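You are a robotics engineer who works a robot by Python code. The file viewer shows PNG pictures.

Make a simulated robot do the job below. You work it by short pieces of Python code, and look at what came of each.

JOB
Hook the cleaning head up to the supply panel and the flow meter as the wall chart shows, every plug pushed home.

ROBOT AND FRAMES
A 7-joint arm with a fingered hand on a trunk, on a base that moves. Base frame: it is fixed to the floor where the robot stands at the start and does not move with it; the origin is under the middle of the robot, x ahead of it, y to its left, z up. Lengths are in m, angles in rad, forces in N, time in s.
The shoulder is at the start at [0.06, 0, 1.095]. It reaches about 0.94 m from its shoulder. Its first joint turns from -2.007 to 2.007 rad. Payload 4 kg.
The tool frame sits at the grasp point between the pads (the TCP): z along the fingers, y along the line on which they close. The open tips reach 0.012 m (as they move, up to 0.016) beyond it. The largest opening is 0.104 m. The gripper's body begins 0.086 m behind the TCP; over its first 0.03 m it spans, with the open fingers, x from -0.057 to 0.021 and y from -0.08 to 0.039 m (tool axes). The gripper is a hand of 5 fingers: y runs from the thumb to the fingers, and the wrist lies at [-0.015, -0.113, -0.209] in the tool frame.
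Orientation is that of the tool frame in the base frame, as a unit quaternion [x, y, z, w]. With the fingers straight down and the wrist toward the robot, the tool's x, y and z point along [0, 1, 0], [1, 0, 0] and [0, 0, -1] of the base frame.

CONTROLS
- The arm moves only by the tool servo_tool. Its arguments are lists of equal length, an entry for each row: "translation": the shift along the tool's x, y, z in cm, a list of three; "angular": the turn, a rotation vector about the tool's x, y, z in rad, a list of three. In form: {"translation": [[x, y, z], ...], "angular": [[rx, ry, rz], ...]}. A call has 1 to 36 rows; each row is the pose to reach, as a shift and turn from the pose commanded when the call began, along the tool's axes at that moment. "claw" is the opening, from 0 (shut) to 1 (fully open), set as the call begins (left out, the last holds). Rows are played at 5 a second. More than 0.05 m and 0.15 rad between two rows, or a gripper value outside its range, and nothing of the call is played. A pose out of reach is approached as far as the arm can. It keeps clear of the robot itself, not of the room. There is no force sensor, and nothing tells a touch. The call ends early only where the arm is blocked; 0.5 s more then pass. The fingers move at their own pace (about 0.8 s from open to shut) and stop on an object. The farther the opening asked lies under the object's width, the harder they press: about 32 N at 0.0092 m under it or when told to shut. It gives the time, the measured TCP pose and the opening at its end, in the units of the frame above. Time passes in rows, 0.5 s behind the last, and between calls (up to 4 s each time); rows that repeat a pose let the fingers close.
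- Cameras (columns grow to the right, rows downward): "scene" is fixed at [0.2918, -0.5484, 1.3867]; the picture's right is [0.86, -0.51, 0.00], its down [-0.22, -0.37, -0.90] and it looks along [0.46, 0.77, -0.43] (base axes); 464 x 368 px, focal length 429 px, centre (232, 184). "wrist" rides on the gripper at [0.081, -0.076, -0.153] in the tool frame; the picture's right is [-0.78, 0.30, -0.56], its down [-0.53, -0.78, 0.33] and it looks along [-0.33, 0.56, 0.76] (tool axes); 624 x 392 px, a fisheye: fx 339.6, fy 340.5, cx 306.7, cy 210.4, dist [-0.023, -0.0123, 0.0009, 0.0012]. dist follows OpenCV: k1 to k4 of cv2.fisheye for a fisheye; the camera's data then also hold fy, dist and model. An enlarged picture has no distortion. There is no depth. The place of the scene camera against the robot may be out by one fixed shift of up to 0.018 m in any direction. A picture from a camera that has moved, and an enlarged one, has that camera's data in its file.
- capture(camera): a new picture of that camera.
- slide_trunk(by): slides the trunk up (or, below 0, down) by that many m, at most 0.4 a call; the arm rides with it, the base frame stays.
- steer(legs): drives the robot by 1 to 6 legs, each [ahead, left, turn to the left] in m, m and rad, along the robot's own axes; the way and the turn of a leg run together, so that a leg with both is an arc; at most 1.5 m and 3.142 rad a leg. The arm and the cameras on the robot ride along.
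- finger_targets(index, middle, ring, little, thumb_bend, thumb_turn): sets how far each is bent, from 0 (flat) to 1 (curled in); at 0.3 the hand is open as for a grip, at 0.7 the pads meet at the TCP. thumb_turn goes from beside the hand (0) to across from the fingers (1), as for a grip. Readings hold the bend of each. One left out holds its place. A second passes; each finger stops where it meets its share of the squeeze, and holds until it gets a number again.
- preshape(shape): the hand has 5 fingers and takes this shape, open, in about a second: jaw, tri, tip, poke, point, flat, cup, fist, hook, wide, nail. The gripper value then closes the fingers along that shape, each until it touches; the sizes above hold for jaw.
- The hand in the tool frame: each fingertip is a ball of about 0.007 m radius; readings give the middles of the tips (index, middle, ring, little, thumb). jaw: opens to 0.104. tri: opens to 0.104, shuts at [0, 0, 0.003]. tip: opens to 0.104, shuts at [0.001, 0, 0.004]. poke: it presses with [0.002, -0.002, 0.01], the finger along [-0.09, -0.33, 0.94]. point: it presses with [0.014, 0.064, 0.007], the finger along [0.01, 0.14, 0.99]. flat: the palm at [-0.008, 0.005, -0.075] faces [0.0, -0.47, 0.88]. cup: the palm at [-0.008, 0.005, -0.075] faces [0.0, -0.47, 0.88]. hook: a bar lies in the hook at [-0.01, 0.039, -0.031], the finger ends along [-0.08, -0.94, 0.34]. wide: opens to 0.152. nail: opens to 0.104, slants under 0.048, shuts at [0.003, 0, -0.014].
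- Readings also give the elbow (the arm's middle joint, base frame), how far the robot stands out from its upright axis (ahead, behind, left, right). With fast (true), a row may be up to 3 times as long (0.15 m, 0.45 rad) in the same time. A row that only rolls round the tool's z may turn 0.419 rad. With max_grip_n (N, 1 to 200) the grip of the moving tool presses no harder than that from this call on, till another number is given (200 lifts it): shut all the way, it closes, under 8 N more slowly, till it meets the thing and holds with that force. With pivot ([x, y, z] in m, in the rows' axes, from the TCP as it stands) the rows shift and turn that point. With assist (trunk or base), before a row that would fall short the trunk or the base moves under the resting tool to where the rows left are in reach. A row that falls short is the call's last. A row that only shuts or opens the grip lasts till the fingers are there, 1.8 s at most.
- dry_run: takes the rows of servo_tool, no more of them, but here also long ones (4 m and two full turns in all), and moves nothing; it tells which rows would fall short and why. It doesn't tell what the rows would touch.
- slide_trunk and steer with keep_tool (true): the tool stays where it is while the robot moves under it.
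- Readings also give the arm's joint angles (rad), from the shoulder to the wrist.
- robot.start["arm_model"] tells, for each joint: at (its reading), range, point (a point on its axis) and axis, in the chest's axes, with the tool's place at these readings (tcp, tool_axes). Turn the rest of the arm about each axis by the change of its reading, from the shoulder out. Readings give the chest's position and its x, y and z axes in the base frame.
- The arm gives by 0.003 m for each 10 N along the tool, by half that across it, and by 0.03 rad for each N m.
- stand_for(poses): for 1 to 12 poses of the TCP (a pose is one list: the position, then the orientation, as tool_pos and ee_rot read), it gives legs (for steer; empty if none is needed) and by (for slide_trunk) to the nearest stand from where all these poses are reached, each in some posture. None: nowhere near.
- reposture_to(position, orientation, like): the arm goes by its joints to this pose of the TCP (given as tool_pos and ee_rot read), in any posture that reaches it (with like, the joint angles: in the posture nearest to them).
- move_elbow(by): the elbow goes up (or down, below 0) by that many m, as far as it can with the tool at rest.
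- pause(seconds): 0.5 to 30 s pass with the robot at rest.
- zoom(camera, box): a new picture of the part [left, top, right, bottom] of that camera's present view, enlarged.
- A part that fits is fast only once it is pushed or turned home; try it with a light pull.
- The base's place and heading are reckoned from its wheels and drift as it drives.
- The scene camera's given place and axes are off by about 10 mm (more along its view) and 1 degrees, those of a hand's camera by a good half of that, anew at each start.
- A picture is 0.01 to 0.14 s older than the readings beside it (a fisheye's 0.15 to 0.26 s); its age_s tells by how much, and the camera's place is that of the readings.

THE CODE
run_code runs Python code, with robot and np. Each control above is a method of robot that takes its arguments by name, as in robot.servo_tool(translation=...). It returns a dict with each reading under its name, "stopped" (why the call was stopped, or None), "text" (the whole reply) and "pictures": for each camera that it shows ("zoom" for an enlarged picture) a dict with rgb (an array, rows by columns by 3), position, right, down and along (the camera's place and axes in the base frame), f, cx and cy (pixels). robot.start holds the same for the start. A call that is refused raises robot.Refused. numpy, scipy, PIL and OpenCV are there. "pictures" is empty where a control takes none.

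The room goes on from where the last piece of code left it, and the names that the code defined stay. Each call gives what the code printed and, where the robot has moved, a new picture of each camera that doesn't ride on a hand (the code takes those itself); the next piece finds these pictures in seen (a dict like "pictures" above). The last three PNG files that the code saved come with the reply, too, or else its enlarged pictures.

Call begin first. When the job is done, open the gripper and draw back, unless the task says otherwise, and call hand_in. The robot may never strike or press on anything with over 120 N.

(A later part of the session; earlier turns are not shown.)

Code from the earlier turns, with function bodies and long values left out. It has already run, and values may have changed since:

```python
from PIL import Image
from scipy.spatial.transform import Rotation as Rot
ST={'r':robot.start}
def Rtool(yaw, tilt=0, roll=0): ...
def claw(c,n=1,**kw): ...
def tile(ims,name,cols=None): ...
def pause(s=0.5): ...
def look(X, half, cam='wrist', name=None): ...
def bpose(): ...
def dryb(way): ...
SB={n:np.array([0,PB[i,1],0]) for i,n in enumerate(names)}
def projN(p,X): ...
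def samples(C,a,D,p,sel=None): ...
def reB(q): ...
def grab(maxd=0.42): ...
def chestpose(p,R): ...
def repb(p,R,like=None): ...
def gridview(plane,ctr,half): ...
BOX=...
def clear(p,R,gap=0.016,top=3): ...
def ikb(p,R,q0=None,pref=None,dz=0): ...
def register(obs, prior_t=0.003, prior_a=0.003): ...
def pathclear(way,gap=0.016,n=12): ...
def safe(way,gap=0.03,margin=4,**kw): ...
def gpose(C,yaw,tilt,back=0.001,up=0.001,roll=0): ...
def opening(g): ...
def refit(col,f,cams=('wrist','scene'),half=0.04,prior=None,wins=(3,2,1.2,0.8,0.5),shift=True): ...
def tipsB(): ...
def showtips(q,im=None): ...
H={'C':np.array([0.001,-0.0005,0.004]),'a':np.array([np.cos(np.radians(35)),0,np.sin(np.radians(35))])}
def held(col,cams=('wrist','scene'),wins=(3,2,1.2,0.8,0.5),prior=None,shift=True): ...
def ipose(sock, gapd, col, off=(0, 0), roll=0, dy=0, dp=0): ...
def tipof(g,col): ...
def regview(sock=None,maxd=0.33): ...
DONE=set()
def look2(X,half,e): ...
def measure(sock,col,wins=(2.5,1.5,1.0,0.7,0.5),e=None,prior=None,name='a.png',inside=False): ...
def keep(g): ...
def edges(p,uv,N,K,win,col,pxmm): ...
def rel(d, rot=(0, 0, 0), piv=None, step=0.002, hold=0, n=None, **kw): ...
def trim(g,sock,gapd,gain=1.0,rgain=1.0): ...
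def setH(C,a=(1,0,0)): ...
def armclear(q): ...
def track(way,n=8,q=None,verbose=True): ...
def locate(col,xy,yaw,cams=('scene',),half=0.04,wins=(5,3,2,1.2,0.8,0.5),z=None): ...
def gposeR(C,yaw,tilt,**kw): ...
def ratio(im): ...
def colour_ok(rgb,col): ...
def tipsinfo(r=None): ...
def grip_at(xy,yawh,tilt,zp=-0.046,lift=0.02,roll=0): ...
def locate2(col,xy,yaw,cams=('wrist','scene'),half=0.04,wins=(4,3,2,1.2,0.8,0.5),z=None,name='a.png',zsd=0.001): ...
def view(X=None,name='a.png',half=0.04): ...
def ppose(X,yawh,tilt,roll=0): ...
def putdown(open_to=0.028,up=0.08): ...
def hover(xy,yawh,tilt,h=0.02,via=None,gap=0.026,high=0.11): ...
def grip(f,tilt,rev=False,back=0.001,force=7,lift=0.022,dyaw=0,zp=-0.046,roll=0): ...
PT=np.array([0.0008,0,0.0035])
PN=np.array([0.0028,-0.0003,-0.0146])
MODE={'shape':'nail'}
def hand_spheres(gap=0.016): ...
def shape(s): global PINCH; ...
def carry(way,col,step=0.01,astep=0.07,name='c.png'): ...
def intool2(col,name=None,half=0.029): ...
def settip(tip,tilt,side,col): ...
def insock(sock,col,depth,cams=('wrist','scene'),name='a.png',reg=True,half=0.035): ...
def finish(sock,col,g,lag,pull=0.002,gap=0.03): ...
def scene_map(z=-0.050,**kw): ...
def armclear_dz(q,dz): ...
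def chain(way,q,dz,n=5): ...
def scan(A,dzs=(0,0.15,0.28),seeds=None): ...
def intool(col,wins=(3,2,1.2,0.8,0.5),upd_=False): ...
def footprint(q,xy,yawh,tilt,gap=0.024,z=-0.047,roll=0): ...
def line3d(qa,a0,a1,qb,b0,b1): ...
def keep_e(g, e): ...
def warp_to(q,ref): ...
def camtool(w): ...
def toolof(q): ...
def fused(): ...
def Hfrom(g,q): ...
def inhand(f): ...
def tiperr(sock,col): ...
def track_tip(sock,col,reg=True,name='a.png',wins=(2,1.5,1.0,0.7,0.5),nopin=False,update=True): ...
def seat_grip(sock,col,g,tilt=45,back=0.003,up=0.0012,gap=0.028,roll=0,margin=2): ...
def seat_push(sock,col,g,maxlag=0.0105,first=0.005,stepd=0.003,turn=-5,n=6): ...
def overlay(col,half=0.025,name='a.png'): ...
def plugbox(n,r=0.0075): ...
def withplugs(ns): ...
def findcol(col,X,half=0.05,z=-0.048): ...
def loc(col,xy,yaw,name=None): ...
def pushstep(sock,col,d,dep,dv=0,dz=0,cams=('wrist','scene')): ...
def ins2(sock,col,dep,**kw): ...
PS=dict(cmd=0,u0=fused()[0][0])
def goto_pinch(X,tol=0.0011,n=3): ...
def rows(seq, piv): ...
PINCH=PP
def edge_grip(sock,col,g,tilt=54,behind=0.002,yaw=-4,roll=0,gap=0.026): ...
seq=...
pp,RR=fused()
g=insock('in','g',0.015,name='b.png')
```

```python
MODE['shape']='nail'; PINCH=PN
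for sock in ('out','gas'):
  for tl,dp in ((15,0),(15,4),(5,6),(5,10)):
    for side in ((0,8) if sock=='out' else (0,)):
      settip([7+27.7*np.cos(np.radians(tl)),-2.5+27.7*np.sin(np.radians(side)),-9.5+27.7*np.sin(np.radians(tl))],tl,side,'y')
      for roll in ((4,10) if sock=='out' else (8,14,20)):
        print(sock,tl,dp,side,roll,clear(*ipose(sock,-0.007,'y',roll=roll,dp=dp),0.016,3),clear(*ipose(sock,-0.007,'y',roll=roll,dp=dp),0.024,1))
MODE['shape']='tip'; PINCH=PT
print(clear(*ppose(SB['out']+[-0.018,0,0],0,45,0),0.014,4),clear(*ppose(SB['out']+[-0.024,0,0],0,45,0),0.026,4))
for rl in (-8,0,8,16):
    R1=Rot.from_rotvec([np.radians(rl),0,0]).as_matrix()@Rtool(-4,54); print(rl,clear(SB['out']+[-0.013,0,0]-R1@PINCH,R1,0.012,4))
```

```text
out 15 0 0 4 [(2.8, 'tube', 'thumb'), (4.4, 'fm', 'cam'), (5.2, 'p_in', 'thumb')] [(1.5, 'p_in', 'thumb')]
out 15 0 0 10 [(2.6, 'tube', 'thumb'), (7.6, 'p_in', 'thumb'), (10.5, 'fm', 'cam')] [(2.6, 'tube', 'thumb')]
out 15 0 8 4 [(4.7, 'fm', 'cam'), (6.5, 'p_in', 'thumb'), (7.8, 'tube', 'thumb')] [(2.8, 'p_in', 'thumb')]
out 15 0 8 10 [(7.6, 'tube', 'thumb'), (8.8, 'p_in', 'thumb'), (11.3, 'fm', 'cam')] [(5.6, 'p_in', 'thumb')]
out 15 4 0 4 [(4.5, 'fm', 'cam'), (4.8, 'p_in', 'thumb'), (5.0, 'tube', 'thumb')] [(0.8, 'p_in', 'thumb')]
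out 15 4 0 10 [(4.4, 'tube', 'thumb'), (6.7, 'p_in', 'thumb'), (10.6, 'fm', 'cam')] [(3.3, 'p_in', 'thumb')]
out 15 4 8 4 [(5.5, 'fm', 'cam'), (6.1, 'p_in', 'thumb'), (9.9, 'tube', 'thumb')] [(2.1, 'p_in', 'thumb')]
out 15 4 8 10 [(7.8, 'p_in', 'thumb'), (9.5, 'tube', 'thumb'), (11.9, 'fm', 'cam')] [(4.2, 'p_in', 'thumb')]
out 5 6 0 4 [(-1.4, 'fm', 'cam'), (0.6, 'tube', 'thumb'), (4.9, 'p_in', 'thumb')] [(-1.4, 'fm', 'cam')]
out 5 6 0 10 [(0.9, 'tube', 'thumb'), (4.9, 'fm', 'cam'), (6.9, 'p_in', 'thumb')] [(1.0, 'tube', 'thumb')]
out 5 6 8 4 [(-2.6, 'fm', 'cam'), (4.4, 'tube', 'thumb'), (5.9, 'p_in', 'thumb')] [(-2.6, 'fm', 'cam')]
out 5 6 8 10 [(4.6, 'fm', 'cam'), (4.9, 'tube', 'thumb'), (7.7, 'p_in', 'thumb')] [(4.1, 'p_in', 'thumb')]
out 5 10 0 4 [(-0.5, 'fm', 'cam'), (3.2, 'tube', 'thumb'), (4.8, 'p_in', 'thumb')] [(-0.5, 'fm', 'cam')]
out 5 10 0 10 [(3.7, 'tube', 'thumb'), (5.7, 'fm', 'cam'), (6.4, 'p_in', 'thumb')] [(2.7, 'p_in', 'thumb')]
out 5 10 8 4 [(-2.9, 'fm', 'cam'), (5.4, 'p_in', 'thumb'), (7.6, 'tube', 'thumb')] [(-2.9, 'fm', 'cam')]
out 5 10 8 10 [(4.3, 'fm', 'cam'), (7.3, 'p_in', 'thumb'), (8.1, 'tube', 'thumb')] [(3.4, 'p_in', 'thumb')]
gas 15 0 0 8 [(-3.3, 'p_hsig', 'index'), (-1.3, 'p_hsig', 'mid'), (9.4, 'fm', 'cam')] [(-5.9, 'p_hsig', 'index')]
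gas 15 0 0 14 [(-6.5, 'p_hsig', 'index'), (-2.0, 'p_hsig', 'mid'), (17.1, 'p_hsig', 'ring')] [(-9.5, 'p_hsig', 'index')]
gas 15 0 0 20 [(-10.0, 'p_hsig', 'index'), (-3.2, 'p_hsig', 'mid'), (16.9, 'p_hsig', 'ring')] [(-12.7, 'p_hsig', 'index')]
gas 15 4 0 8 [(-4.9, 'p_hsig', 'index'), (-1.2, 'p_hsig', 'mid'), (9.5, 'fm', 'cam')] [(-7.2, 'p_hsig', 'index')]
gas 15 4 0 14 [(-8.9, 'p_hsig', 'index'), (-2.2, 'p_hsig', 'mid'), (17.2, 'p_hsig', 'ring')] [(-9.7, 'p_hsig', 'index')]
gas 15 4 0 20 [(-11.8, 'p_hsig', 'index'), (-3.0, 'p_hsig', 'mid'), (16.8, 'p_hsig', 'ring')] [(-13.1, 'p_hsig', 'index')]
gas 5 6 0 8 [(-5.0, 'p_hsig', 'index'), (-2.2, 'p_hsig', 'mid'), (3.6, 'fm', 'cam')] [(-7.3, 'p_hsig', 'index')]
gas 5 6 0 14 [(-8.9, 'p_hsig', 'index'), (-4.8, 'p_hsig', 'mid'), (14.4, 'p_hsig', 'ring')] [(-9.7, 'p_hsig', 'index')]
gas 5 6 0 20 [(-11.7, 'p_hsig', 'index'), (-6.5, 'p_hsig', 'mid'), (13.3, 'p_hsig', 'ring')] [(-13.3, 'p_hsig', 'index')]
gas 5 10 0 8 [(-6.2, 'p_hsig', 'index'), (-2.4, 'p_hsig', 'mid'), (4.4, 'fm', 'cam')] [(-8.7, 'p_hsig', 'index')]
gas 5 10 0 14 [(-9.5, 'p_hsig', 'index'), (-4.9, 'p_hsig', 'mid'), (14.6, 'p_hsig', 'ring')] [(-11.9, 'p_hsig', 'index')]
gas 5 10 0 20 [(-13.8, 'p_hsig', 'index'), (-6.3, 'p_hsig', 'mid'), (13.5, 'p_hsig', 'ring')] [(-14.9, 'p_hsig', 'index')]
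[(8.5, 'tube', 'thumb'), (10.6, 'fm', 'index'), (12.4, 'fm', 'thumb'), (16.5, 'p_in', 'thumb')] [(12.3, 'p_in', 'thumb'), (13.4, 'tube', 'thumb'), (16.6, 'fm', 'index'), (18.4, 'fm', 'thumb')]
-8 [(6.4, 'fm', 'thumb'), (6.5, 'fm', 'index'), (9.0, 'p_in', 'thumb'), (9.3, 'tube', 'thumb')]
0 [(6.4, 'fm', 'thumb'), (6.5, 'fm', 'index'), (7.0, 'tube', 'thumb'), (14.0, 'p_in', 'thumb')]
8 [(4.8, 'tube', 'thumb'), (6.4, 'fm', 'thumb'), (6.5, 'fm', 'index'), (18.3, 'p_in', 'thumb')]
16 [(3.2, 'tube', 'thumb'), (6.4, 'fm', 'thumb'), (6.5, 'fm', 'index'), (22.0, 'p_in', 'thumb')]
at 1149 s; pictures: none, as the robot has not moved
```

```python
PLUGR={'cold':.0079,'ret':.0079,'drain':.0079,'feed':.0079}
def clear(p,R,gap=0.016,top=3):
    S,Nn=hand_spheres(gap); X=S[:,:3]@R.T+np.array(p); out=[]; Na=np.array(Nn); ms={n:Na==n for n in set(Nn)}
    for b,(lo,hi) in BOX.items():
        if b.startswith('p_'):
            s=b[2:]; rad=np.linalg.norm(X[:,1:]-SB[s][1:],axis=1)
            d1=np.hypot(np.maximum(rad-PLUGR.get(s,.0069),0),np.maximum(-0.026-X[:,0],0)); d2=np.hypot(np.maximum(rad-0.0045,0),np.maximum(-0.037-X[:,0],0)); dist=np.minimum(d1,d2)-S[:,3]
        else:
            d=np.maximum(np.array(lo)-X,X-np.array(hi)); dist=np.linalg.norm(np.maximum(d,0),axis=1)+np.minimum(d.max(1),0)-S[:,3]
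        for n,m in ms.items(): out.append((round(float(dist[m].min())*1000,1),b,n))
    return sorted(out)[:top]
MODE['shape']='nail'; PINCH=PN
for tl,dp in ((15,0),(15,4),(5,6)):
    for side in (-16,-8,0):
      settip([7+27.7*np.cos(np.radians(tl)),-2.5+27.7*np.sin(np.radians(side)),-9.5+27.7*np.sin(np.radians(tl))],tl,side,'y')
      for roll in (0,3,6):
        print(tl,dp,side,roll,clear(*ipose('gas',-0.007,'y',roll=roll,dp=dp),0.016,3),clear(*ipose('gas',-0.007,'y',roll=roll,dp=dp),0.022,1))
MODE['shape']='tip'; PINCH=PT
```

```text
15 0 -16 0 [(-0.7, 'fm', 'cam'), (10.5, 'p_hsig', 'index'), (11.4, 'head', 'thumb')] [(-0.7, 'fm', 'cam')]
15 0 -16 3 [(2.9, 'fm', 'cam'), (8.8, 'p_hsig', 'index'), (11.4, 'head', 'thumb')] [(2.9, 'fm', 'cam')]
15 0 -16 6 [(7.2, 'p_hsig', 'index'), (8.4, 'fm', 'cam'), (11.3, 'head', 'thumb')] [(5.1, 'p_hsig', 'index')]
15 0 -8 0 [(-0.7, 'fm', 'cam'), (7.4, 'p_hsig', 'index'), (12.8, 'p_hsig', 'mid')] [(-0.7, 'fm', 'cam')]
15 0 -8 3 [(2.9, 'fm', 'cam'), (6.0, 'p_hsig', 'index'), (11.5, 'p_hsig', 'mid')] [(2.9, 'fm', 'cam')]
15 0 -8 6 [(4.5, 'p_hsig', 'index'), (6.7, 'fm', 'cam'), (10.4, 'p_hsig', 'mid')] [(2.8, 'p_hsig', 'index')]
15 0 0 0 [(-0.7, 'fm', 'cam'), (5.3, 'p_hsig', 'index'), (7.8, 'p_hsig', 'mid')] [(-0.7, 'fm', 'cam')]
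15 0 0 3 [(3.2, 'fm', 'cam'), (3.5, 'p_hsig', 'index'), (6.2, 'p_hsig', 'mid')] [(1.3, 'p_hsig', 'index')]
15 0 0 6 [(1.8, 'p_hsig', 'index'), (4.8, 'p_hsig', 'mid'), (6.7, 'fm', 'cam')] [(-0.5, 'p_hsig', 'index')]
15 4 -16 0 [(1.4, 'fm', 'cam'), (8.5, 'p_hsig', 'index'), (12.0, 'head', 'thumb')] [(1.4, 'fm', 'cam')]
15 4 -16 3 [(5.2, 'fm', 'cam'), (6.8, 'p_hsig', 'index'), (12.0, 'head', 'thumb')] [(4.8, 'p_hsig', 'index')]
15 4 -16 6 [(5.0, 'p_hsig', 'index'), (10.9, 'fm', 'cam'), (12.1, 'head', 'thumb')] [(3.2, 'p_hsig', 'index')]
15 4 -8 0 [(0.5, 'fm', 'cam'), (6.4, 'p_hsig', 'index'), (11.5, 'p_hsig', 'mid')] [(0.5, 'fm', 'cam')]
15 4 -8 3 [(4.1, 'fm', 'cam'), (4.9, 'p_hsig', 'index'), (10.5, 'p_hsig', 'mid')] [(2.9, 'p_hsig', 'index')]
15 4 -8 6 [(3.1, 'p_hsig', 'index'), (8.0, 'fm', 'cam'), (9.6, 'p_hsig', 'mid')] [(1.0, 'p_hsig', 'index')]
15 4 0 0 [(-0.6, 'fm', 'cam'), (4.0, 'p_hsig', 'index'), (6.3, 'p_hsig', 'mid')] [(-0.6, 'fm', 'cam')]
15 4 0 3 [(2.2, 'p_hsig', 'index'), (3.3, 'fm', 'cam'), (4.9, 'p_hsig', 'mid')] [(-0.0, 'p_hsig', 'index')]
15 4 0 6 [(0.2, 'p_hsig', 'index'), (3.8, 'p_hsig', 'mid'), (6.8, 'fm', 'cam')] [(-1.9, 'p_hsig', 'index')]
5 6 -16 0 [(-2.9, 'fm', 'cam'), (7.2, 'p_hsig', 'index'), (10.7, 'head', 'thumb')] [(-2.9, 'fm', 'cam')]
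5 6 -16 3 [(3.3, 'fm', 'cam'), (5.2, 'p_hsig', 'index'), (10.9, 'head', 'thumb')] [(3.3, 'fm', 'cam')]
5 6 -16 6 [(3.2, 'p_hsig', 'index'), (10.7, 'fm', 'cam'), (11.0, 'head', 'thumb')] [(1.2, 'p_hsig', 'index')]
5 6 -8 0 [(-4.9, 'fm', 'cam'), (5.0, 'p_hsig', 'index'), (10.9, 'p_hsig', 'mid')] [(-4.9, 'fm', 'cam')]
5 6 -8 3 [(-1.5, 'fm', 'cam'), (3.3, 'p_hsig', 'index'), (9.5, 'p_hsig', 'mid')] [(-1.5, 'fm', 'cam')]
5 6 -8 6 [(1.4, 'p_hsig', 'index'), (3.7, 'fm', 'cam'), (8.3, 'p_hsig', 'mid')] [(-0.1, 'p_hsig', 'index')]
5 6 0 0 [(-6.5, 'fm', 'cam'), (3.8, 'p_hsig', 'index'), (6.7, 'p_hsig', 'mid')] [(-6.5, 'fm', 'cam')]
5 6 0 3 [(-2.6, 'fm', 'cam'), (2.0, 'p_hsig', 'index'), (4.9, 'p_hsig', 'mid')] [(-2.6, 'fm', 'cam')]
5 6 0 6 [(-0.1, 'p_hsig', 'index'), (0.9, 'fm', 'cam'), (3.3, 'p_hsig', 'mid')] [(-2.1, 'p_hsig', 'index')]
at 1149 s; pictures: none, as the robot has not moved
```

```python
shape('nail'); claw(opening(0.026),4,max_grip_n=200)
way=[ppose([-0.17,0.1,0.17],40,18),ppose([-0.16,-0.08,0.13],75,16),ppose([-0.145,-0.183,0.07],100,16)]
print(pathclear(way,0.026),dryb(way)); track(way+[ppose([-0.138,-0.183,-0.047],100,16),ppose([-0.12,-0.16,-0.01],50,16),ppose([-0.08,-0.115,0.0],-10,16,5),ppose([-0.03,-0.115,0.0],-10,16,5)])
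```

```text
(89.0, 'head', 'index') every row is in reach
[-1.95  0.44 -2.24  1.72  0.2   1.01  0.72] 0.0 (222, 'table', 'upper')
[-1.92 -0.05 -2.53  1.6   0.49  1.   -0.43] 0.0 (222, 'table', 'upper')
[-1.95 -0.31 -2.57  1.29  0.43  1.23 -0.92] 0.0911 (222, 'table', 'upper')
[-1.95 -0.31 -2.57  1.51  0.46  0.96 -1.08] 0.1416 (222, 'table', 'upper')
[-1.95 -0.31 -2.47  1.76 -0.06  0.45  0.22] 0.0023 (172, 'table', 'fore')
[-1.95 -0.31 -1.98  1.6  -1.2   1.41  2.23] 0.1812 (172, 'fm', 'fore')
[-1.95 -0.31 -1.93  1.5  -1.32  1.58  2.29] 0.2908 (192, 'fm', 'fore')
at 1152 s; pictures: scene
```

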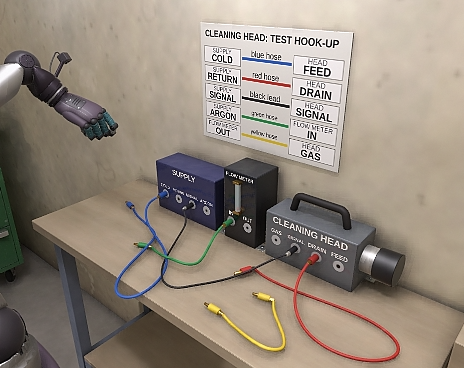

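```python
QR2=np.array([.52,.32,-.25,1.72,.85,1.26,-1.36]); QL=np.array([-.1,.6,-.8,1.4,.2,.9,.8])
A=ppose([-0.24,0.0,0.25],70,16)
safe([ppose([-0.2,0.2,0.25],40,20),A],step=0.03,gap=0.026); 
B=ppose([-0.22,-0.12,0.22],90,16); ql=ikb(*B,QR2,QR2); print(ql)
repb(*B,like=ql[0]); print(ST['r']['joint angles'],bpose()[0])
way=[ppose([-0.145,-0.183,0.07],100,16)]
print(pathclear(way,0.026),dryb(way)); track(way+[ppose([-0.138,-0.183,-0.047],100,16),ppose([-0.12,-0.16,-0.01],50,16),ppose([-0.08,-0.115,0.0],-10,16,5),ppose([-0.03,-0.115,0.0],-10,16,5)])
```

```text
at [-0.2365 -0.0036  0.2332] err [ 2.8 -4.7 -2. ] [0.06 0.15 0.3 ] gap 0.0258 q [-1.485, 0.382, -2.456, 1.515, 0.798, 1.475, -0.414]
(array([ 0.5602,  0.1058, -0.3432,  1.2786,  0.6906,  1.5185, -0.7568]), np.float64(9.430953576561275e-05), np.float64(0.41994644097948325))
repost None [0.6285, 0.0708, 1.038] [0.511, 0.108, -0.401, 1.274, 0.698, 1.527, -0.761]
[0.511, 0.108, -0.401, 1.274, 0.698, 1.527, -0.761] [-0.2206 -0.1183  0.2044]
(89.0, 'head', 'index') every row is in reach
[ 0.6   0.47 -0.35  1.26  0.86  1.4  -1.13] 0.0 (213, 'table', 'upper')
[ 0.61  0.58 -0.31  1.44  0.94  1.19 -1.34] 0.0 (134, 'table', 'fore')
[ 0.15  0.3  -0.57  1.76  0.71  0.55 -0.37] 0.0001 (171, 'table', 'fore')
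[-0.61  0.77 -1.35  1.54  0.36  0.94  1.22] 0.0 (81, 'tube', 'fore')
[-0.5   0.85 -1.28  1.35  0.4   1.02  1.26] 0.0 (40, 'fm', 'fore')
at 1161 s; pictures: scene
```

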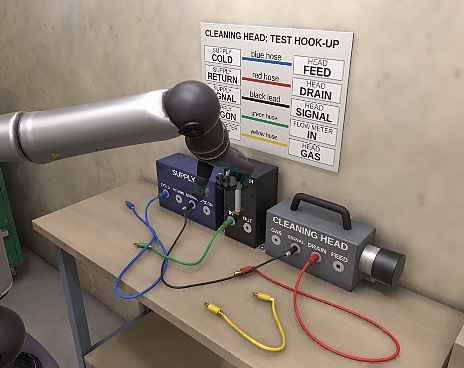

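```python
safe(way,step=0.025,gap=0.026); pause(0.6)
f=loc('y',[-0.138,-0.183],105)
yk=np.degrees(f['yaw'])
hover(f['C'][:2],yk-8,17,h=0.022,high=0.06)
f=locate2('y',f['C'][:2],yk,cams=('wrist',),name=None)
q=look(f['C'],0.07)
tile([f['ov'][0],footprint(q,f['C'][:2],np.degrees(f['yaw'])-8,17,0.026)],'a.png')
```

```text
at [-0.1435 -0.1802  0.0574] err [1.4 1.5 2.2] [ 0.08  0.05 -0.15] gap 0.0258 q [0.642, 0.459, -0.284, 1.258, 0.829, 1.391, -1.11]
blob [-0.1387 -0.1856] 101.73570567352293
plug [-0.1389 -0.1852 -0.0476] [102.7  -0. ] [69] [ 0. -0.]
at [-0.1399 -0.1855 -0.0423] err [-1.1 -1.9 -3.5] [0.02 0.13 0.17] gap 0.0258 q [0.654, 0.527, -0.257, 1.456, 0.904, 1.157, -1.232]
plug [-0.139  -0.1845 -0.0476] [102.8   0. ] [64] [ 0. -0.]
at 1166 s; pictures: scene, a.png
```

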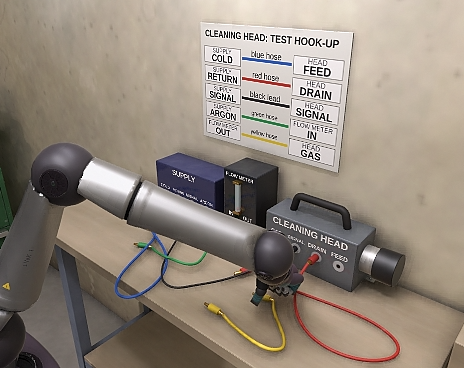

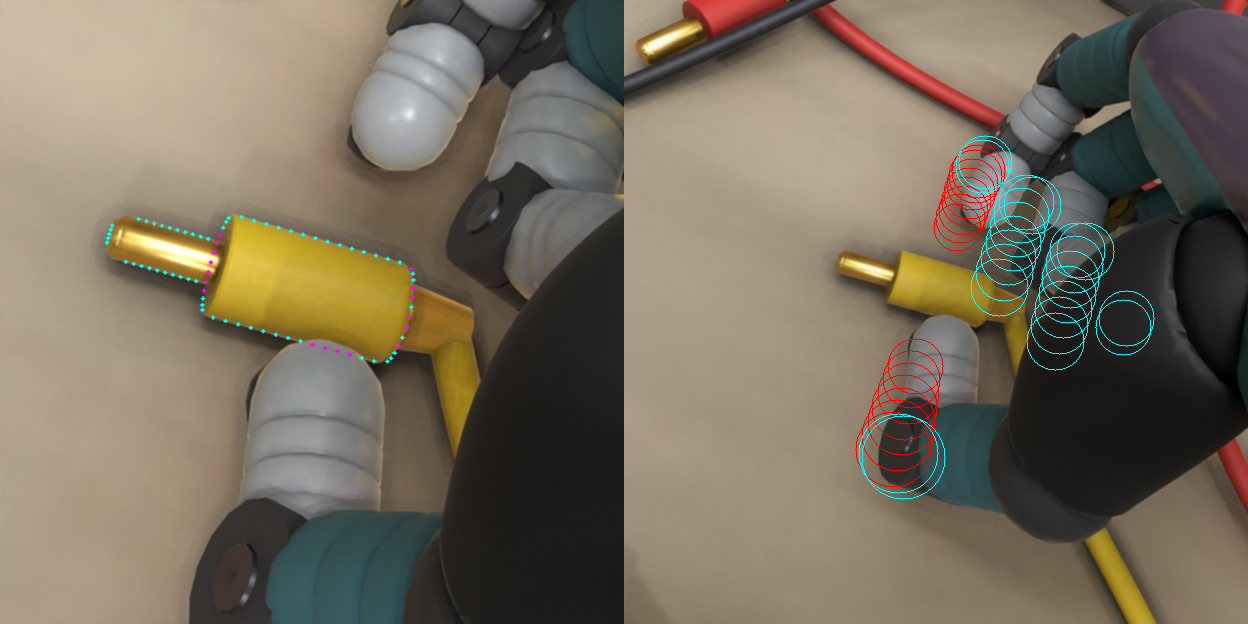

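```python
grip(f,17,force=8,zp=-0.0475,lift=0.015,back=0.003,dyaw=-8)
g=intool('y',upd_=True)
way=[ppose([-0.13,-0.17,-0.015],55,16),ppose([-0.11,-0.135,-0.003],10,16,4),ppose([-0.09,-0.115,0.0],-24,16,8)]
print(pathclear(way,0.016),dryb(way))
ok=carry(way,'y',step=0.012,astep=0.09)
if ok: g=measure('gas','y',name='a.png')
```

```text
at [-0.1365 -0.1848 -0.0525] err [1.6 1.  1.8] [0.09 0.04 0.03] gap 0.0258 q [0.656, 0.546, -0.251, 1.459, 0.913, 1.141, -1.246]
moved [-0.8 -1.4 -7.3] asked [-1.  -0.6 -9.8] rot [0.1 0.1 0. ] gap 0.0257 [  1.9  20.1 -14.3   2.1 -20.7 -15.5]
closed gap 0.0080 tips [  3.6  10.6 -13.8   2.9 -13.9 -15.1] [-0.1369 -0.1858 -0.0605]
moved [-0.8 -1.3 14. ] asked [ 0.  0. 15.] rot [0. 0. 0.] gap 0.0065 [  2.3  10.  -13.6   2.9 -13.9 -15.1]
lifted gap 0.0065 tips [  2.3  10.  -13.6   2.9 -13.9 -15.1]
  intool [  4.8  -1.7 -10.5] tilt 14.2 side -7.6 [61] gap 0.0065 tips [  2.3  10.  -13.6   2.9 -13.9 -15.1]
(16.5, 'table', 'index') every row is in reach
  intool [  4.6  -1.5 -10. ] tilt 14.7 side -7.2 [59] gap 0.0065 tips [  2.3  10.  -13.6   2.9 -13.9 -15.1]
  intool [ 4.4 -1.1 -9.2] tilt 15.6 side -6.9 [54] gap 0.0065 tips [  2.3  10.  -13.6   2.9 -13.9 -15.1]
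  intool [  4.8  -1.7 -10.3] tilt 11.2 side -8.9 [52] gap 0.0065 tips [  2.3  10.  -13.6   2.9 -13.9 -15.1]
q [-0.56, 0.74, -1.265, 1.487, 0.236, 1.079, 1.518]
reg ['gas', 'feed'] [-0.36  0.83 -0.29  0.94  0.41 -1.65] 0.02
tip-socket mm [-59.74  -7.65  -1.83] yaw,pitch [-15.6   5.7] [53, 2] sd [0.06 0.05 0.15] [0.3 0.9] | in hand [  4.1  -2.6 -10. ] 11.2 -8.8
at 1180 s; pictures: scene, c.png, a.png
```

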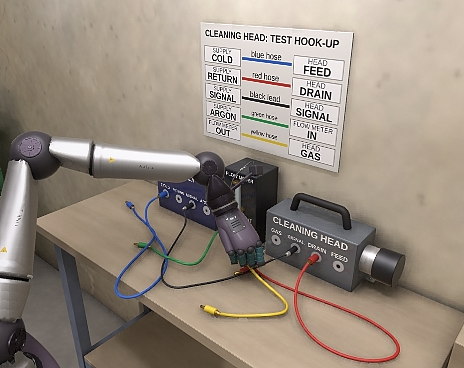

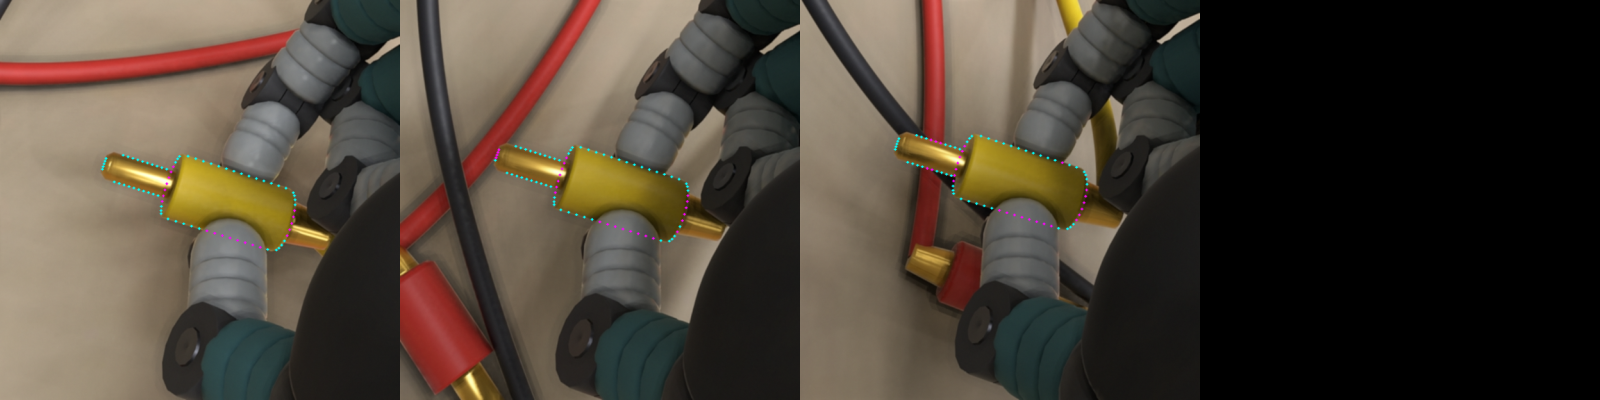

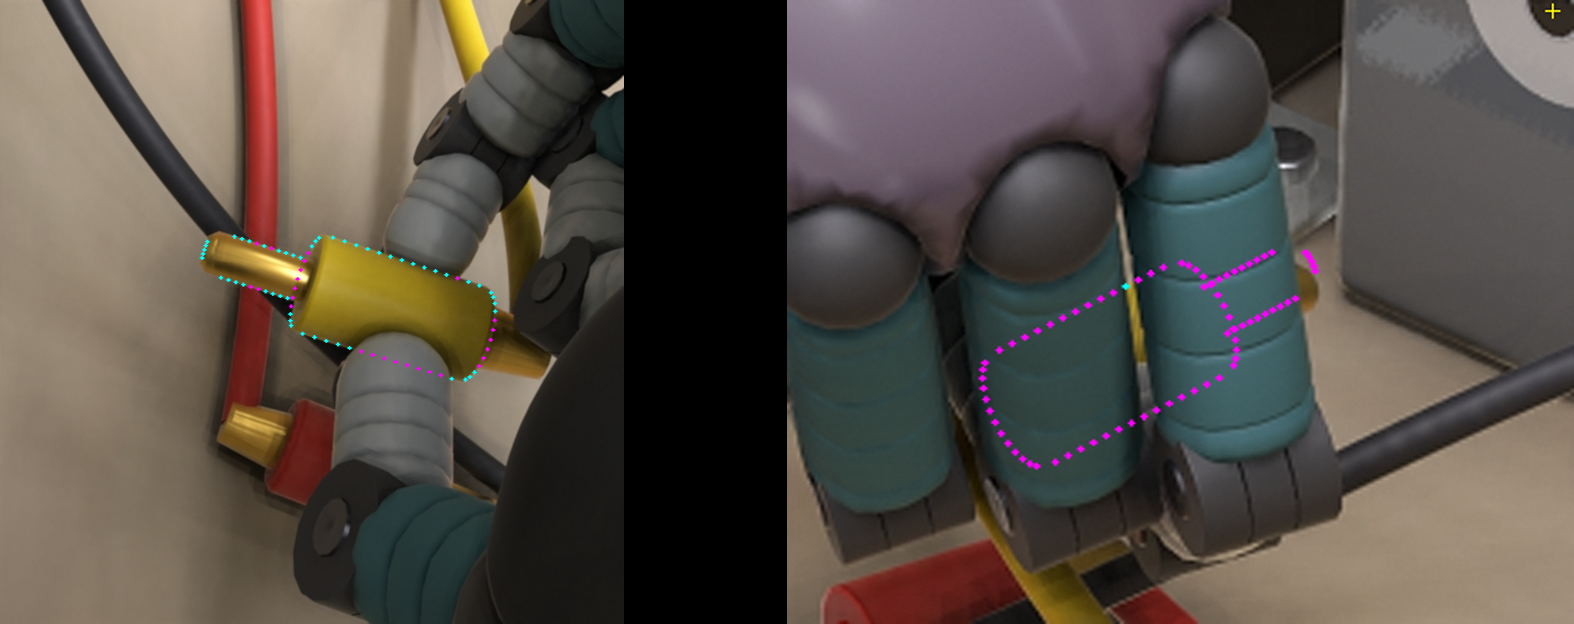

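```python
settip([31.0,-4.3,-2.2],16.5,-6.5,'y')
safe(ppose([-0.10,-0.11,0.002],-33,16,6),step=0.008,gap=0.016); pause(0.6)
g=measure('gas','y',name='a.png',wins=(3,2,1.5,1.0,0.7,0.5)); Hfrom(g,g['ims'][0]); print((H['C']+H['a']*0.0277)*1000)
```

```text
at [-0.0974 -0.1107 -0.0141] err [ 0.8 -1.  -1.3] [-0.09 -0.14 -0.1 ] gap 0.0065 q [-0.592, 0.798, -1.318, 1.464, 0.229, 1.18, 1.665]
reg ['gas', 'feed'] [-0.59 -0.2   1.29 -0.7  -0.01 -2.1 ] 0.02
tip-socket mm [-72.18  -8.81  -1.93] yaw,pitch [-26.5   0.3] [54, 25] sd [0.07 0.06 0.2 ] [0.2 0.6] | in hand [  4.7  -1.6 -12.1] 16.5 -6.5
H [  4.9  -1.8 -10.7] 16.5 -6.6
[31.2521 -5.0308 -2.8569]
at 1182 s; pictures: scene, a.png
```

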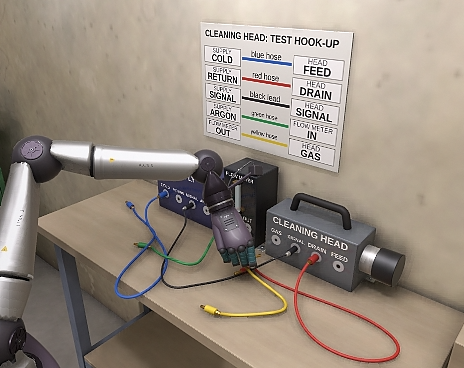

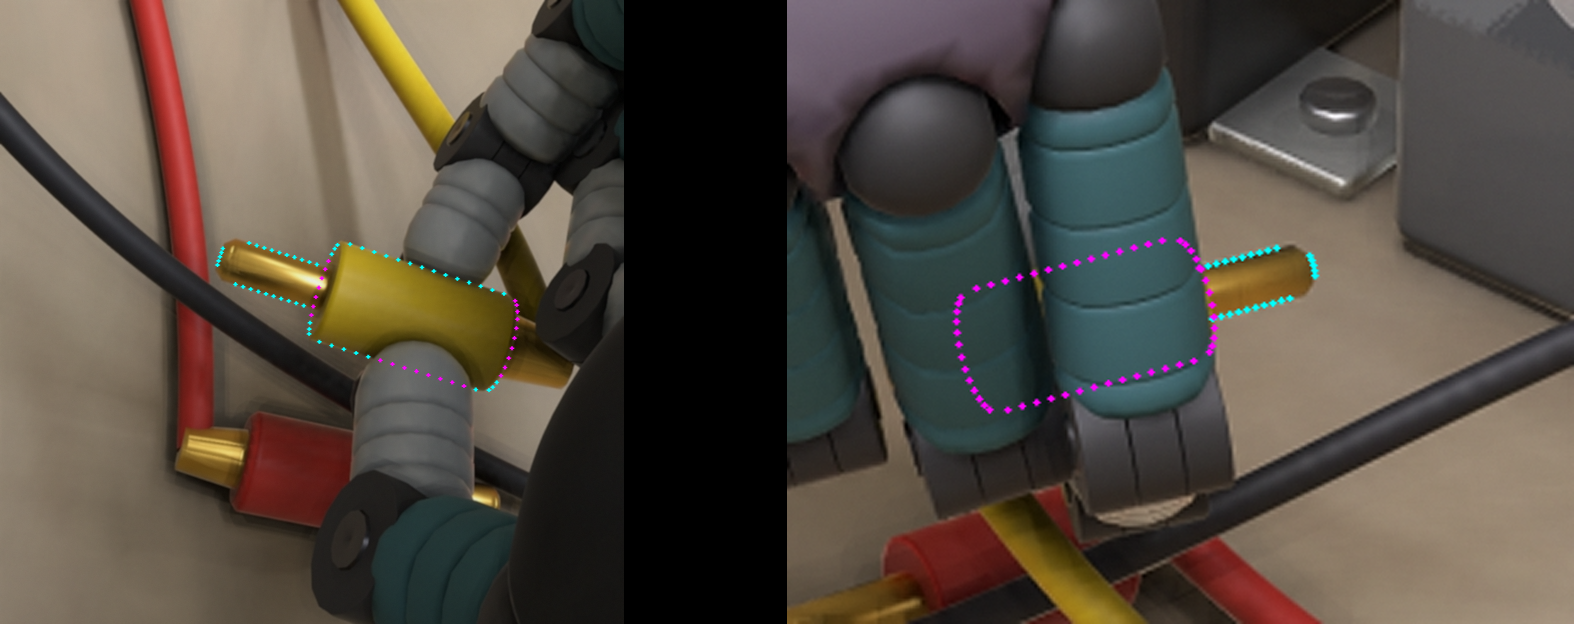

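```python
for gd in (0.03,0.004,-0.008): print(clear(*ipose('gas',gd,'y',roll=5,dy=-3),0.016,3))
safe([ipose('gas',0.05,'y',roll=6,dy=-3),ipose('gas',0.02,'y',roll=5,dy=-3)],step=0.007,astep=0.06,gap=0.016); pause(0.6)
g=intool2('y'); t2=track_tip('gas','y'); t=tiperr('gas','y')
```

```text
[(8.7, 'fm', 'cam'), (26.3, 'p_hsig', 'index'), (41.5, 'p_hsig', 'mid')]
[(5.7, 'fm', 'cam'), (8.0, 'p_hsig', 'index'), (18.7, 'p_hsig', 'mid')]
[(5.4, 'p_hsig', 'index'), (5.7, 'fm', 'cam'), (11.1, 'head', 'thumb')]
at [-0.0503 -0.1142 -0.0105] err [-0.7 -0.   1.2] [ 0.08 -0.16 -0.02] gap 0.0065 q [-0.503, 0.721, -1.175, 1.435, 0.216, 0.963, 1.339]
  intool [ 4.7 -1.5 -9.9] tilt 13.2 side -8.0 tip [31.4 -5.3 -3.7] [53, 53]
no socket seen
tip-socket [-19.9  -0.5   0.4] shift in hand [-0.   0.1  0. ] yaw,pitch [-3.1  0.1] [56] gap 0.0065 tips [  2.3  10.  -13.6   2.9 -13.9 -15.1]
  tip by readings [-20.2  -0.4   0.8] yaw,pitch [-3.1  0.1]
at 1185 s; pictures: scene, a.png
```

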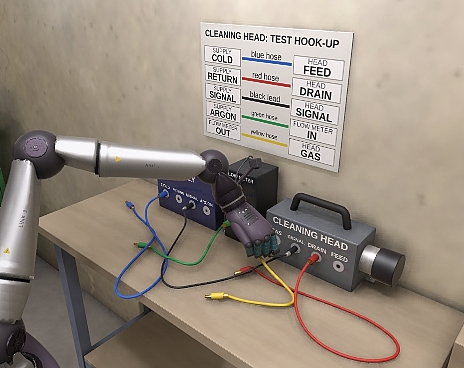

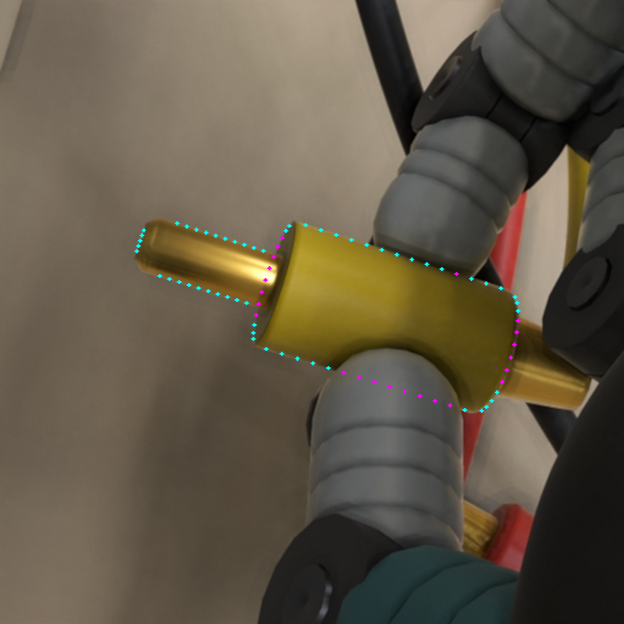

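```python
def approach(sock,col,to=0.003):
    t=tiperr(sock,col); rel([-to-0.001-t[0],-t[1]*0.7,-t[2]*0.7],step=0.003); pause(0.6); t=tiperr(sock,col); pend=np.zeros(3)
    for i in range(2):
        if np.hypot(t[1],t[2])<0.0007: break
        rel([0.0007,-t[1]*0.7,-t[2]*0.7],n=2); pause(0.6); t=tiperr(sock,col)
    return t
t=approach('gas','y')
t2=track_tip('gas','y',reg=False,update=False,name='b.png')
rel([0.004-t[0],0,0],step=0.001); pause(0.6); t=tiperr('gas','y')
t2=track_tip('gas','y',reg=False,update=False,nopin=True)
```

```text
tip by readings [-20.2  -0.4   0.8] yaw,pitch [-3.1  0.1]
moved [13.5 -0.2 -1.3] asked [16.2  0.3 -0.5] rot [0. 0. 0.] gap 0.0065 [  2.3  10.  -13.6   2.9 -13.9 -15.1]
  tip by readings [-4.5  0.4 -0.1] yaw,pitch [-3. -0.]
tip-socket [-4.   0.5 -0. ] shift in hand [ 0.1 -0.  -0. ] yaw,pitch [-3.  -0.1] [52] gap 0.0065 tips [  2.3  10.  -13.6   2.9 -13.9 -15.1]
moved [9.1 1.2 0. ] asked [8.5 0.  0. ] rot [0. 0. 0.] gap 0.0066 [  2.3  10.  -13.6   1.7 -14.4 -15.2]
  tip by readings [3.4 1.1 0.2] yaw,pitch [-3.2  0. ]
tip-socket [ 2.2  0.4 -0.2] shift in hand [-0.9  0.6  0. ] yaw,pitch [-3.9  0. ] [24] gap 0.0066 tips [  2.3  10.  -13.6   1.7 -14.4 -15.2]
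at 1190 s; pictures: scene, b.png, a.png
```

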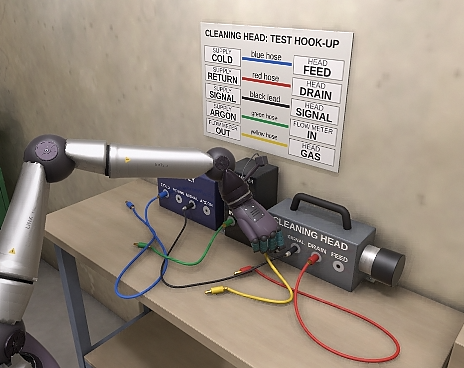

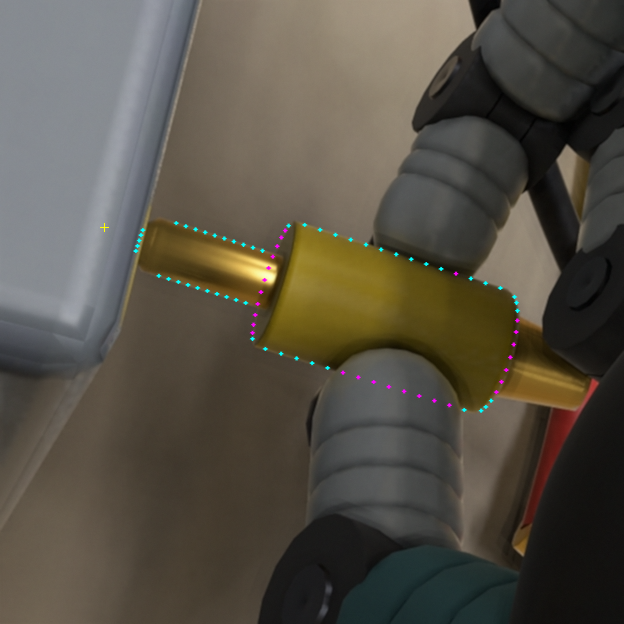

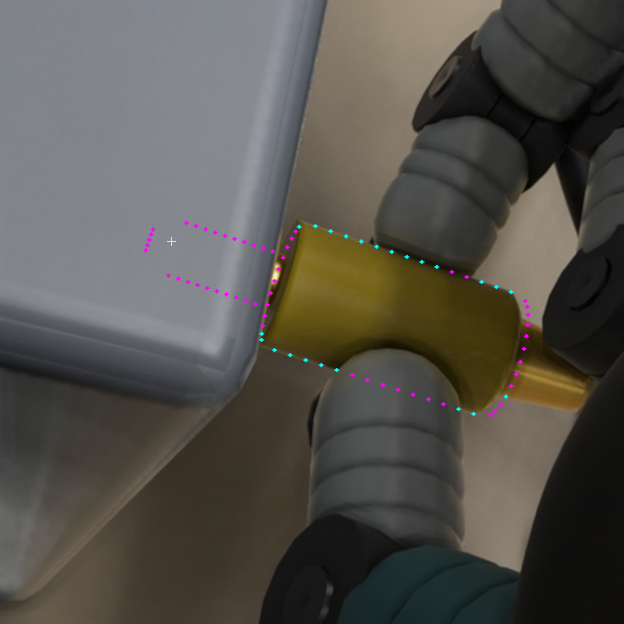

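```python
rel([0.002,-0.0018,0],step=0.001); rel([0.004,0,0],step=0.001); pause(0.6); t=tiperr('gas','y')
p,R=fused(); print(clear(p,R,0.016,3),tipsinfo())
q=overlay('y',half=0.035)
```

```text
moved [ 1.6 -2.   0.4] asked [ 2.  -1.8  0. ] rot [0. 0. 0.] gap 0.0068 [  2.3  10.  -13.6   1.7 -14.4 -15.2]
moved [ 3.6 -1.  -0.2] asked [4. 0. 0.] rot [-0.1  0.  -0. ] gap 0.0069 [  4.2   9.9 -13.9   2.2 -12.8 -15.4]
  tip by readings [ 8.9 -1.8 -1.2] yaw,pitch [-3.3  0.1]
[(3.2, 'p_hsig', 'index'), (4.9, 'fm', 'cam'), (9.1, 'p_hsig', 'mid')] gap 0.0069 tips [  4.2   9.9 -13.9   2.2 -12.8 -15.4]
tip px [194.9576 258.2319] px/mm 8.229267577995858
at 1193 s; pictures: scene, a.png
```

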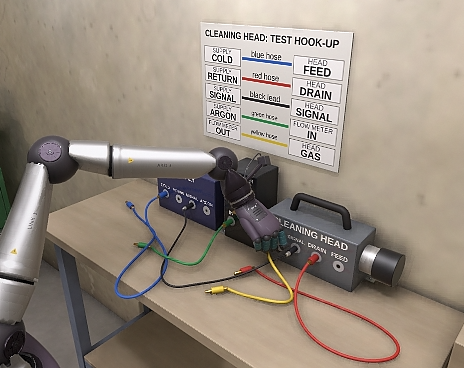

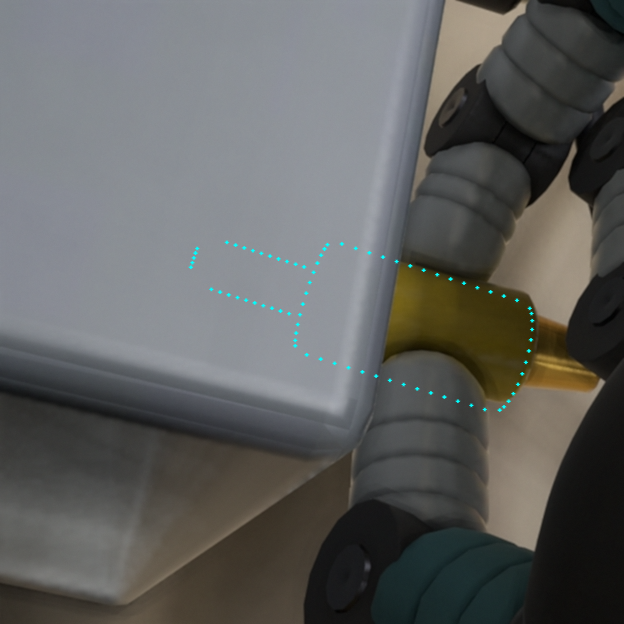

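```python
claw(opening(0.021),4,max_grip_n=200); rel([-0.008,0,0.04],step=0.006)
safe([(np.array([-0.08,-0.115,0.07]),Rtool(-5,22,3)),(np.array([-0.13,-0.08,0.10]),Rtool(0,35))],step=0.015,gap=0.026)
shape('tip'); claw(opening(0.026),4,max_grip_n=200)
g=insock('gas','y',0.008)
for tl in (45,52):
  for rl in (-10,-5,0,5,10):
    R1=Rot.from_rotvec([np.radians(rl),0,0]).as_matrix()@Rtool(-4,tl); print(tl,rl,clear(SB['gas']+[-0.013,0,0]-R1@PINCH,R1,0.012,3),clear(SB['gas']+[-0.026,0,0]-R1@PINCH,R1,0.026,1))
```

```text
moved [-8.1  1.2 40.1] asked [-8.  0. 40.] rot [0. 0. 0.] gap 0.0211 [  3.2  18.6 -12.9   3.  -19.1 -15. ]
at [-0.1281 -0.0802  0.0982] err [ 1.9 -0.2 -1.8] [ 0.15 -0.02  0.25] gap 0.0211 q [-1.332, 0.401, -1.866, 1.838, 0.005, 0.639, 1.374]
reg ['out'] [ 0.07  0.2   0.06  0.21 -0.1   0.11] 0.0
gas depth 8.43 of 14.7 off [-0.6 -0.5] yaw,pitch [1.3 1.4] [44, 44]
45 -10 [(6.4, 'head', 'thumb'), (6.5, 'head', 'index'), (18.3, 'p_hsig', 'mid')] [(19.0, 'head', 'thumb')]
45 -5 [(6.4, 'head', 'thumb'), (6.5, 'head', 'index'), (15.5, 'p_hsig', 'mid')] [(17.9, 'p_hsig', 'index')]
45 0 [(6.4, 'head', 'thumb'), (6.5, 'head', 'index'), (12.9, 'p_hsig', 'mid')] [(16.2, 'p_hsig', 'index')]
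45 5 [(6.4, 'head', 'thumb'), (6.5, 'head', 'index'), (10.7, 'p_hsig', 'mid')] [(13.8, 'p_hsig', 'index')]
45 10 [(6.4, 'head', 'thumb'), (6.5, 'head', 'index'), (8.9, 'p_hsig', 'mid')] [(11.5, 'p_hsig', 'index')]
52 -10 [(6.4, 'head', 'thumb'), (6.5, 'head', 'index'), (16.3, 'p_hsig', 'mid')] [(18.9, 'head', 'thumb')]
52 -5 [(6.4, 'head', 'thumb'), (6.5, 'head', 'index'), (13.9, 'p_hsig', 'mid')] [(17.9, 'p_hsig', 'index')]
52 0 [(6.4, 'head', 'thumb'), (6.5, 'head', 'index'), (11.9, 'p_hsig', 'mid')] [(15.8, 'p_hsig', 'index')]
52 5 [(6.4, 'head', 'thumb'), (6.5, 'head', 'index'), (10.4, 'p_hsig', 'mid')] [(13.7, 'p_hsig', 'index')]
52 10 [(6.4, 'head', 'thumb'), (6.5, 'head', 'index'), (9.4, 'p_hsig', 'mid')] [(11.6, 'p_hsig', 'index')]
at 1203 s; pictures: scene, a.png
```

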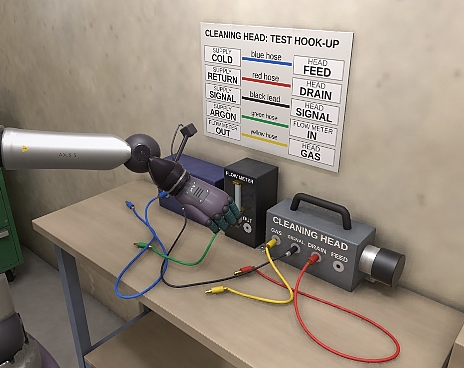

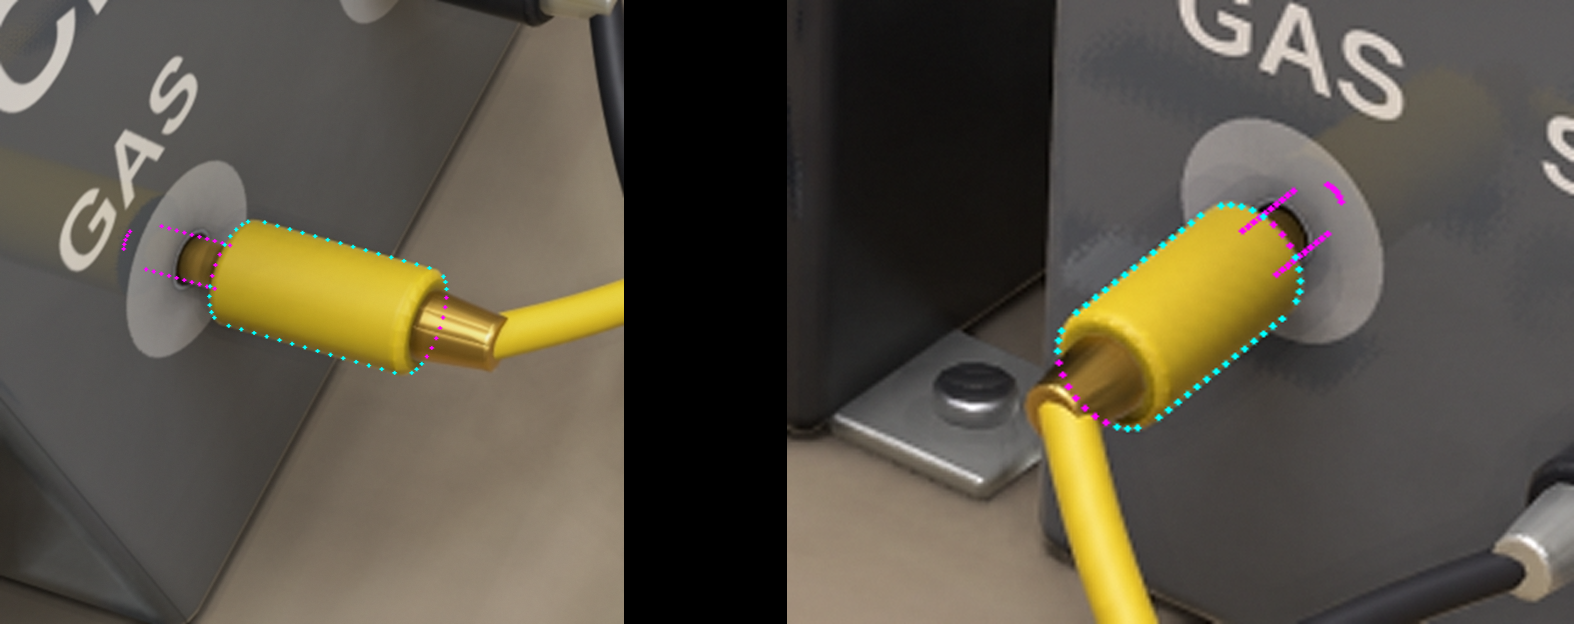

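```python
def twist(sock,col,dep,d0=0.0,d1=8.0,d2=13.0,lo=-8,hi=8,turn=-4,name='a.png'):
    p,R=bpose(); piv=SB[sock]+[(p+R@PINCH)[0],0,0]; u0=fused()[0][0]
    seq=[([d1*0.5,0,0],[0,0,turn*0.5]),([d1*0.9,0,0],[hi*0.5,0,turn])]
    an=[hi,hi*0.4+lo*0.2,lo*0.7,lo,lo*0.4,hi*0.3,hi*0.3]
    for i,a in enumerate(an): seq.append(([d1+(d2-d1)*min(1,i/(len(an)-2)),0,0],[a,0,turn]))
    rows(seq,piv); pause(0.5)
    g=insock(sock,col,dep,cams=('wrist',),name=name); pp,RR=fused(); PS['lag']=PS.get('lag',0)+d2*1e-3-(pp[0]-u0)
    print('lag %.1f'%(PS['lag']*1000),'pinch',np.round((pp+RR@PINCH-SB[sock])*1000,1),tipsinfo()); return g
g['C'][1:]=SB['gas'][1:]+(g['C']-SB['gas'])[1:]*0.5
seat_grip('gas','y',g,back=0.006,up=0.0008,gap=0.026)
PS={'lag':0}
g=twist('gas','y',0.012)
```

```text
moved [ 2.5  1.9 -7.5] asked [ 2.   1.7 -8.5] rot [0. 0. 0.] gap 0.0271 [ -0.2  19.7   3.6   0.1 -20.3   2.6]
pinch-plug [-6.7 -0.4  0.3] q [-0.646, 0.574, -1.182, 1.815, 0.206, 0.197, 1.445]
closed gap 0.0064 tips [  0.9   9.7   3.7  -0.3 -11.7   2.5]
moved [ 5.4 -1.   0.7] gap 0.0063 tips [  0.9   9.7   3.6  -5.2 -11.3   1.2]
reg ['feed'] [ 0.26  0.1   0.09 -0.   -0.22  0.27] 0.0
gas depth 9.71 of 14.7 off [-0.8  0.4] yaw,pitch [ 2.  -0.7] [31]
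lag 7.5 pinch [-20.3  -1.4   1.8] gap 0.0063 tips [  0.9   9.7   3.6  -5.2 -11.3   1.2]
at 1214 s; pictures: scene, a.png
```

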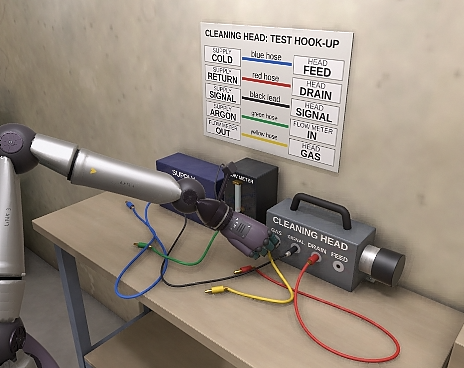

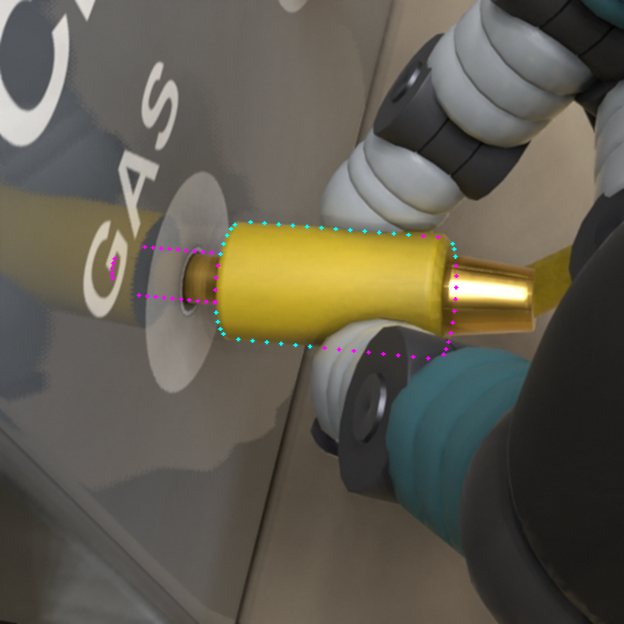

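```python
def twist2(sock,col,dep,d=4.0,angs=(5,8,2,-6,-12,-6,0),dv=0,dz=0,name='a.png'):
    p,R=bpose(); piv=SB[sock]+[(p+R@PINCH)[0],0,0]; u0=fused()[0][0]; n=len(angs)
    rows([([d*min(1,(i+1)/(n-1)),dv,dz],[a,0,0]) for i,a in enumerate(angs)],piv); pause(0.5)
    g=insock(sock,col,dep,cams=('wrist',),name=name); pp,RR=fused(); PS['lag']+=d*1e-3-(pp[0]-u0)
    print('lag %.1f'%(PS['lag']*1000),'pinch',np.round((pp+RR@PINCH-SB[sock])*1000,1),tipsinfo()); return g
g=twist2('gas','y',0.012,d=5,dv=0.8,dz=-0.4)
```

```text
moved [ 3.9 -0.   0.3] gap 0.0072 tips [  0.9   9.7   3.6  -8.3 -10.1  -0.3]
reg ['feed'] [ 0.51 -0.32  0.86 -0.87 -0.76  0.24] 0.01
gas depth 10.22 of 14.7 off [-0.9  0.4] yaw,pitch [ 2.  -0.8] [32]
lag 8.5 pinch [-16.3  -0.8   1.5] gap 0.0072 tips [  0.9   9.7   3.6  -8.3 -10.1  -0.3]
at 1216 s; pictures: scene, a.png
```

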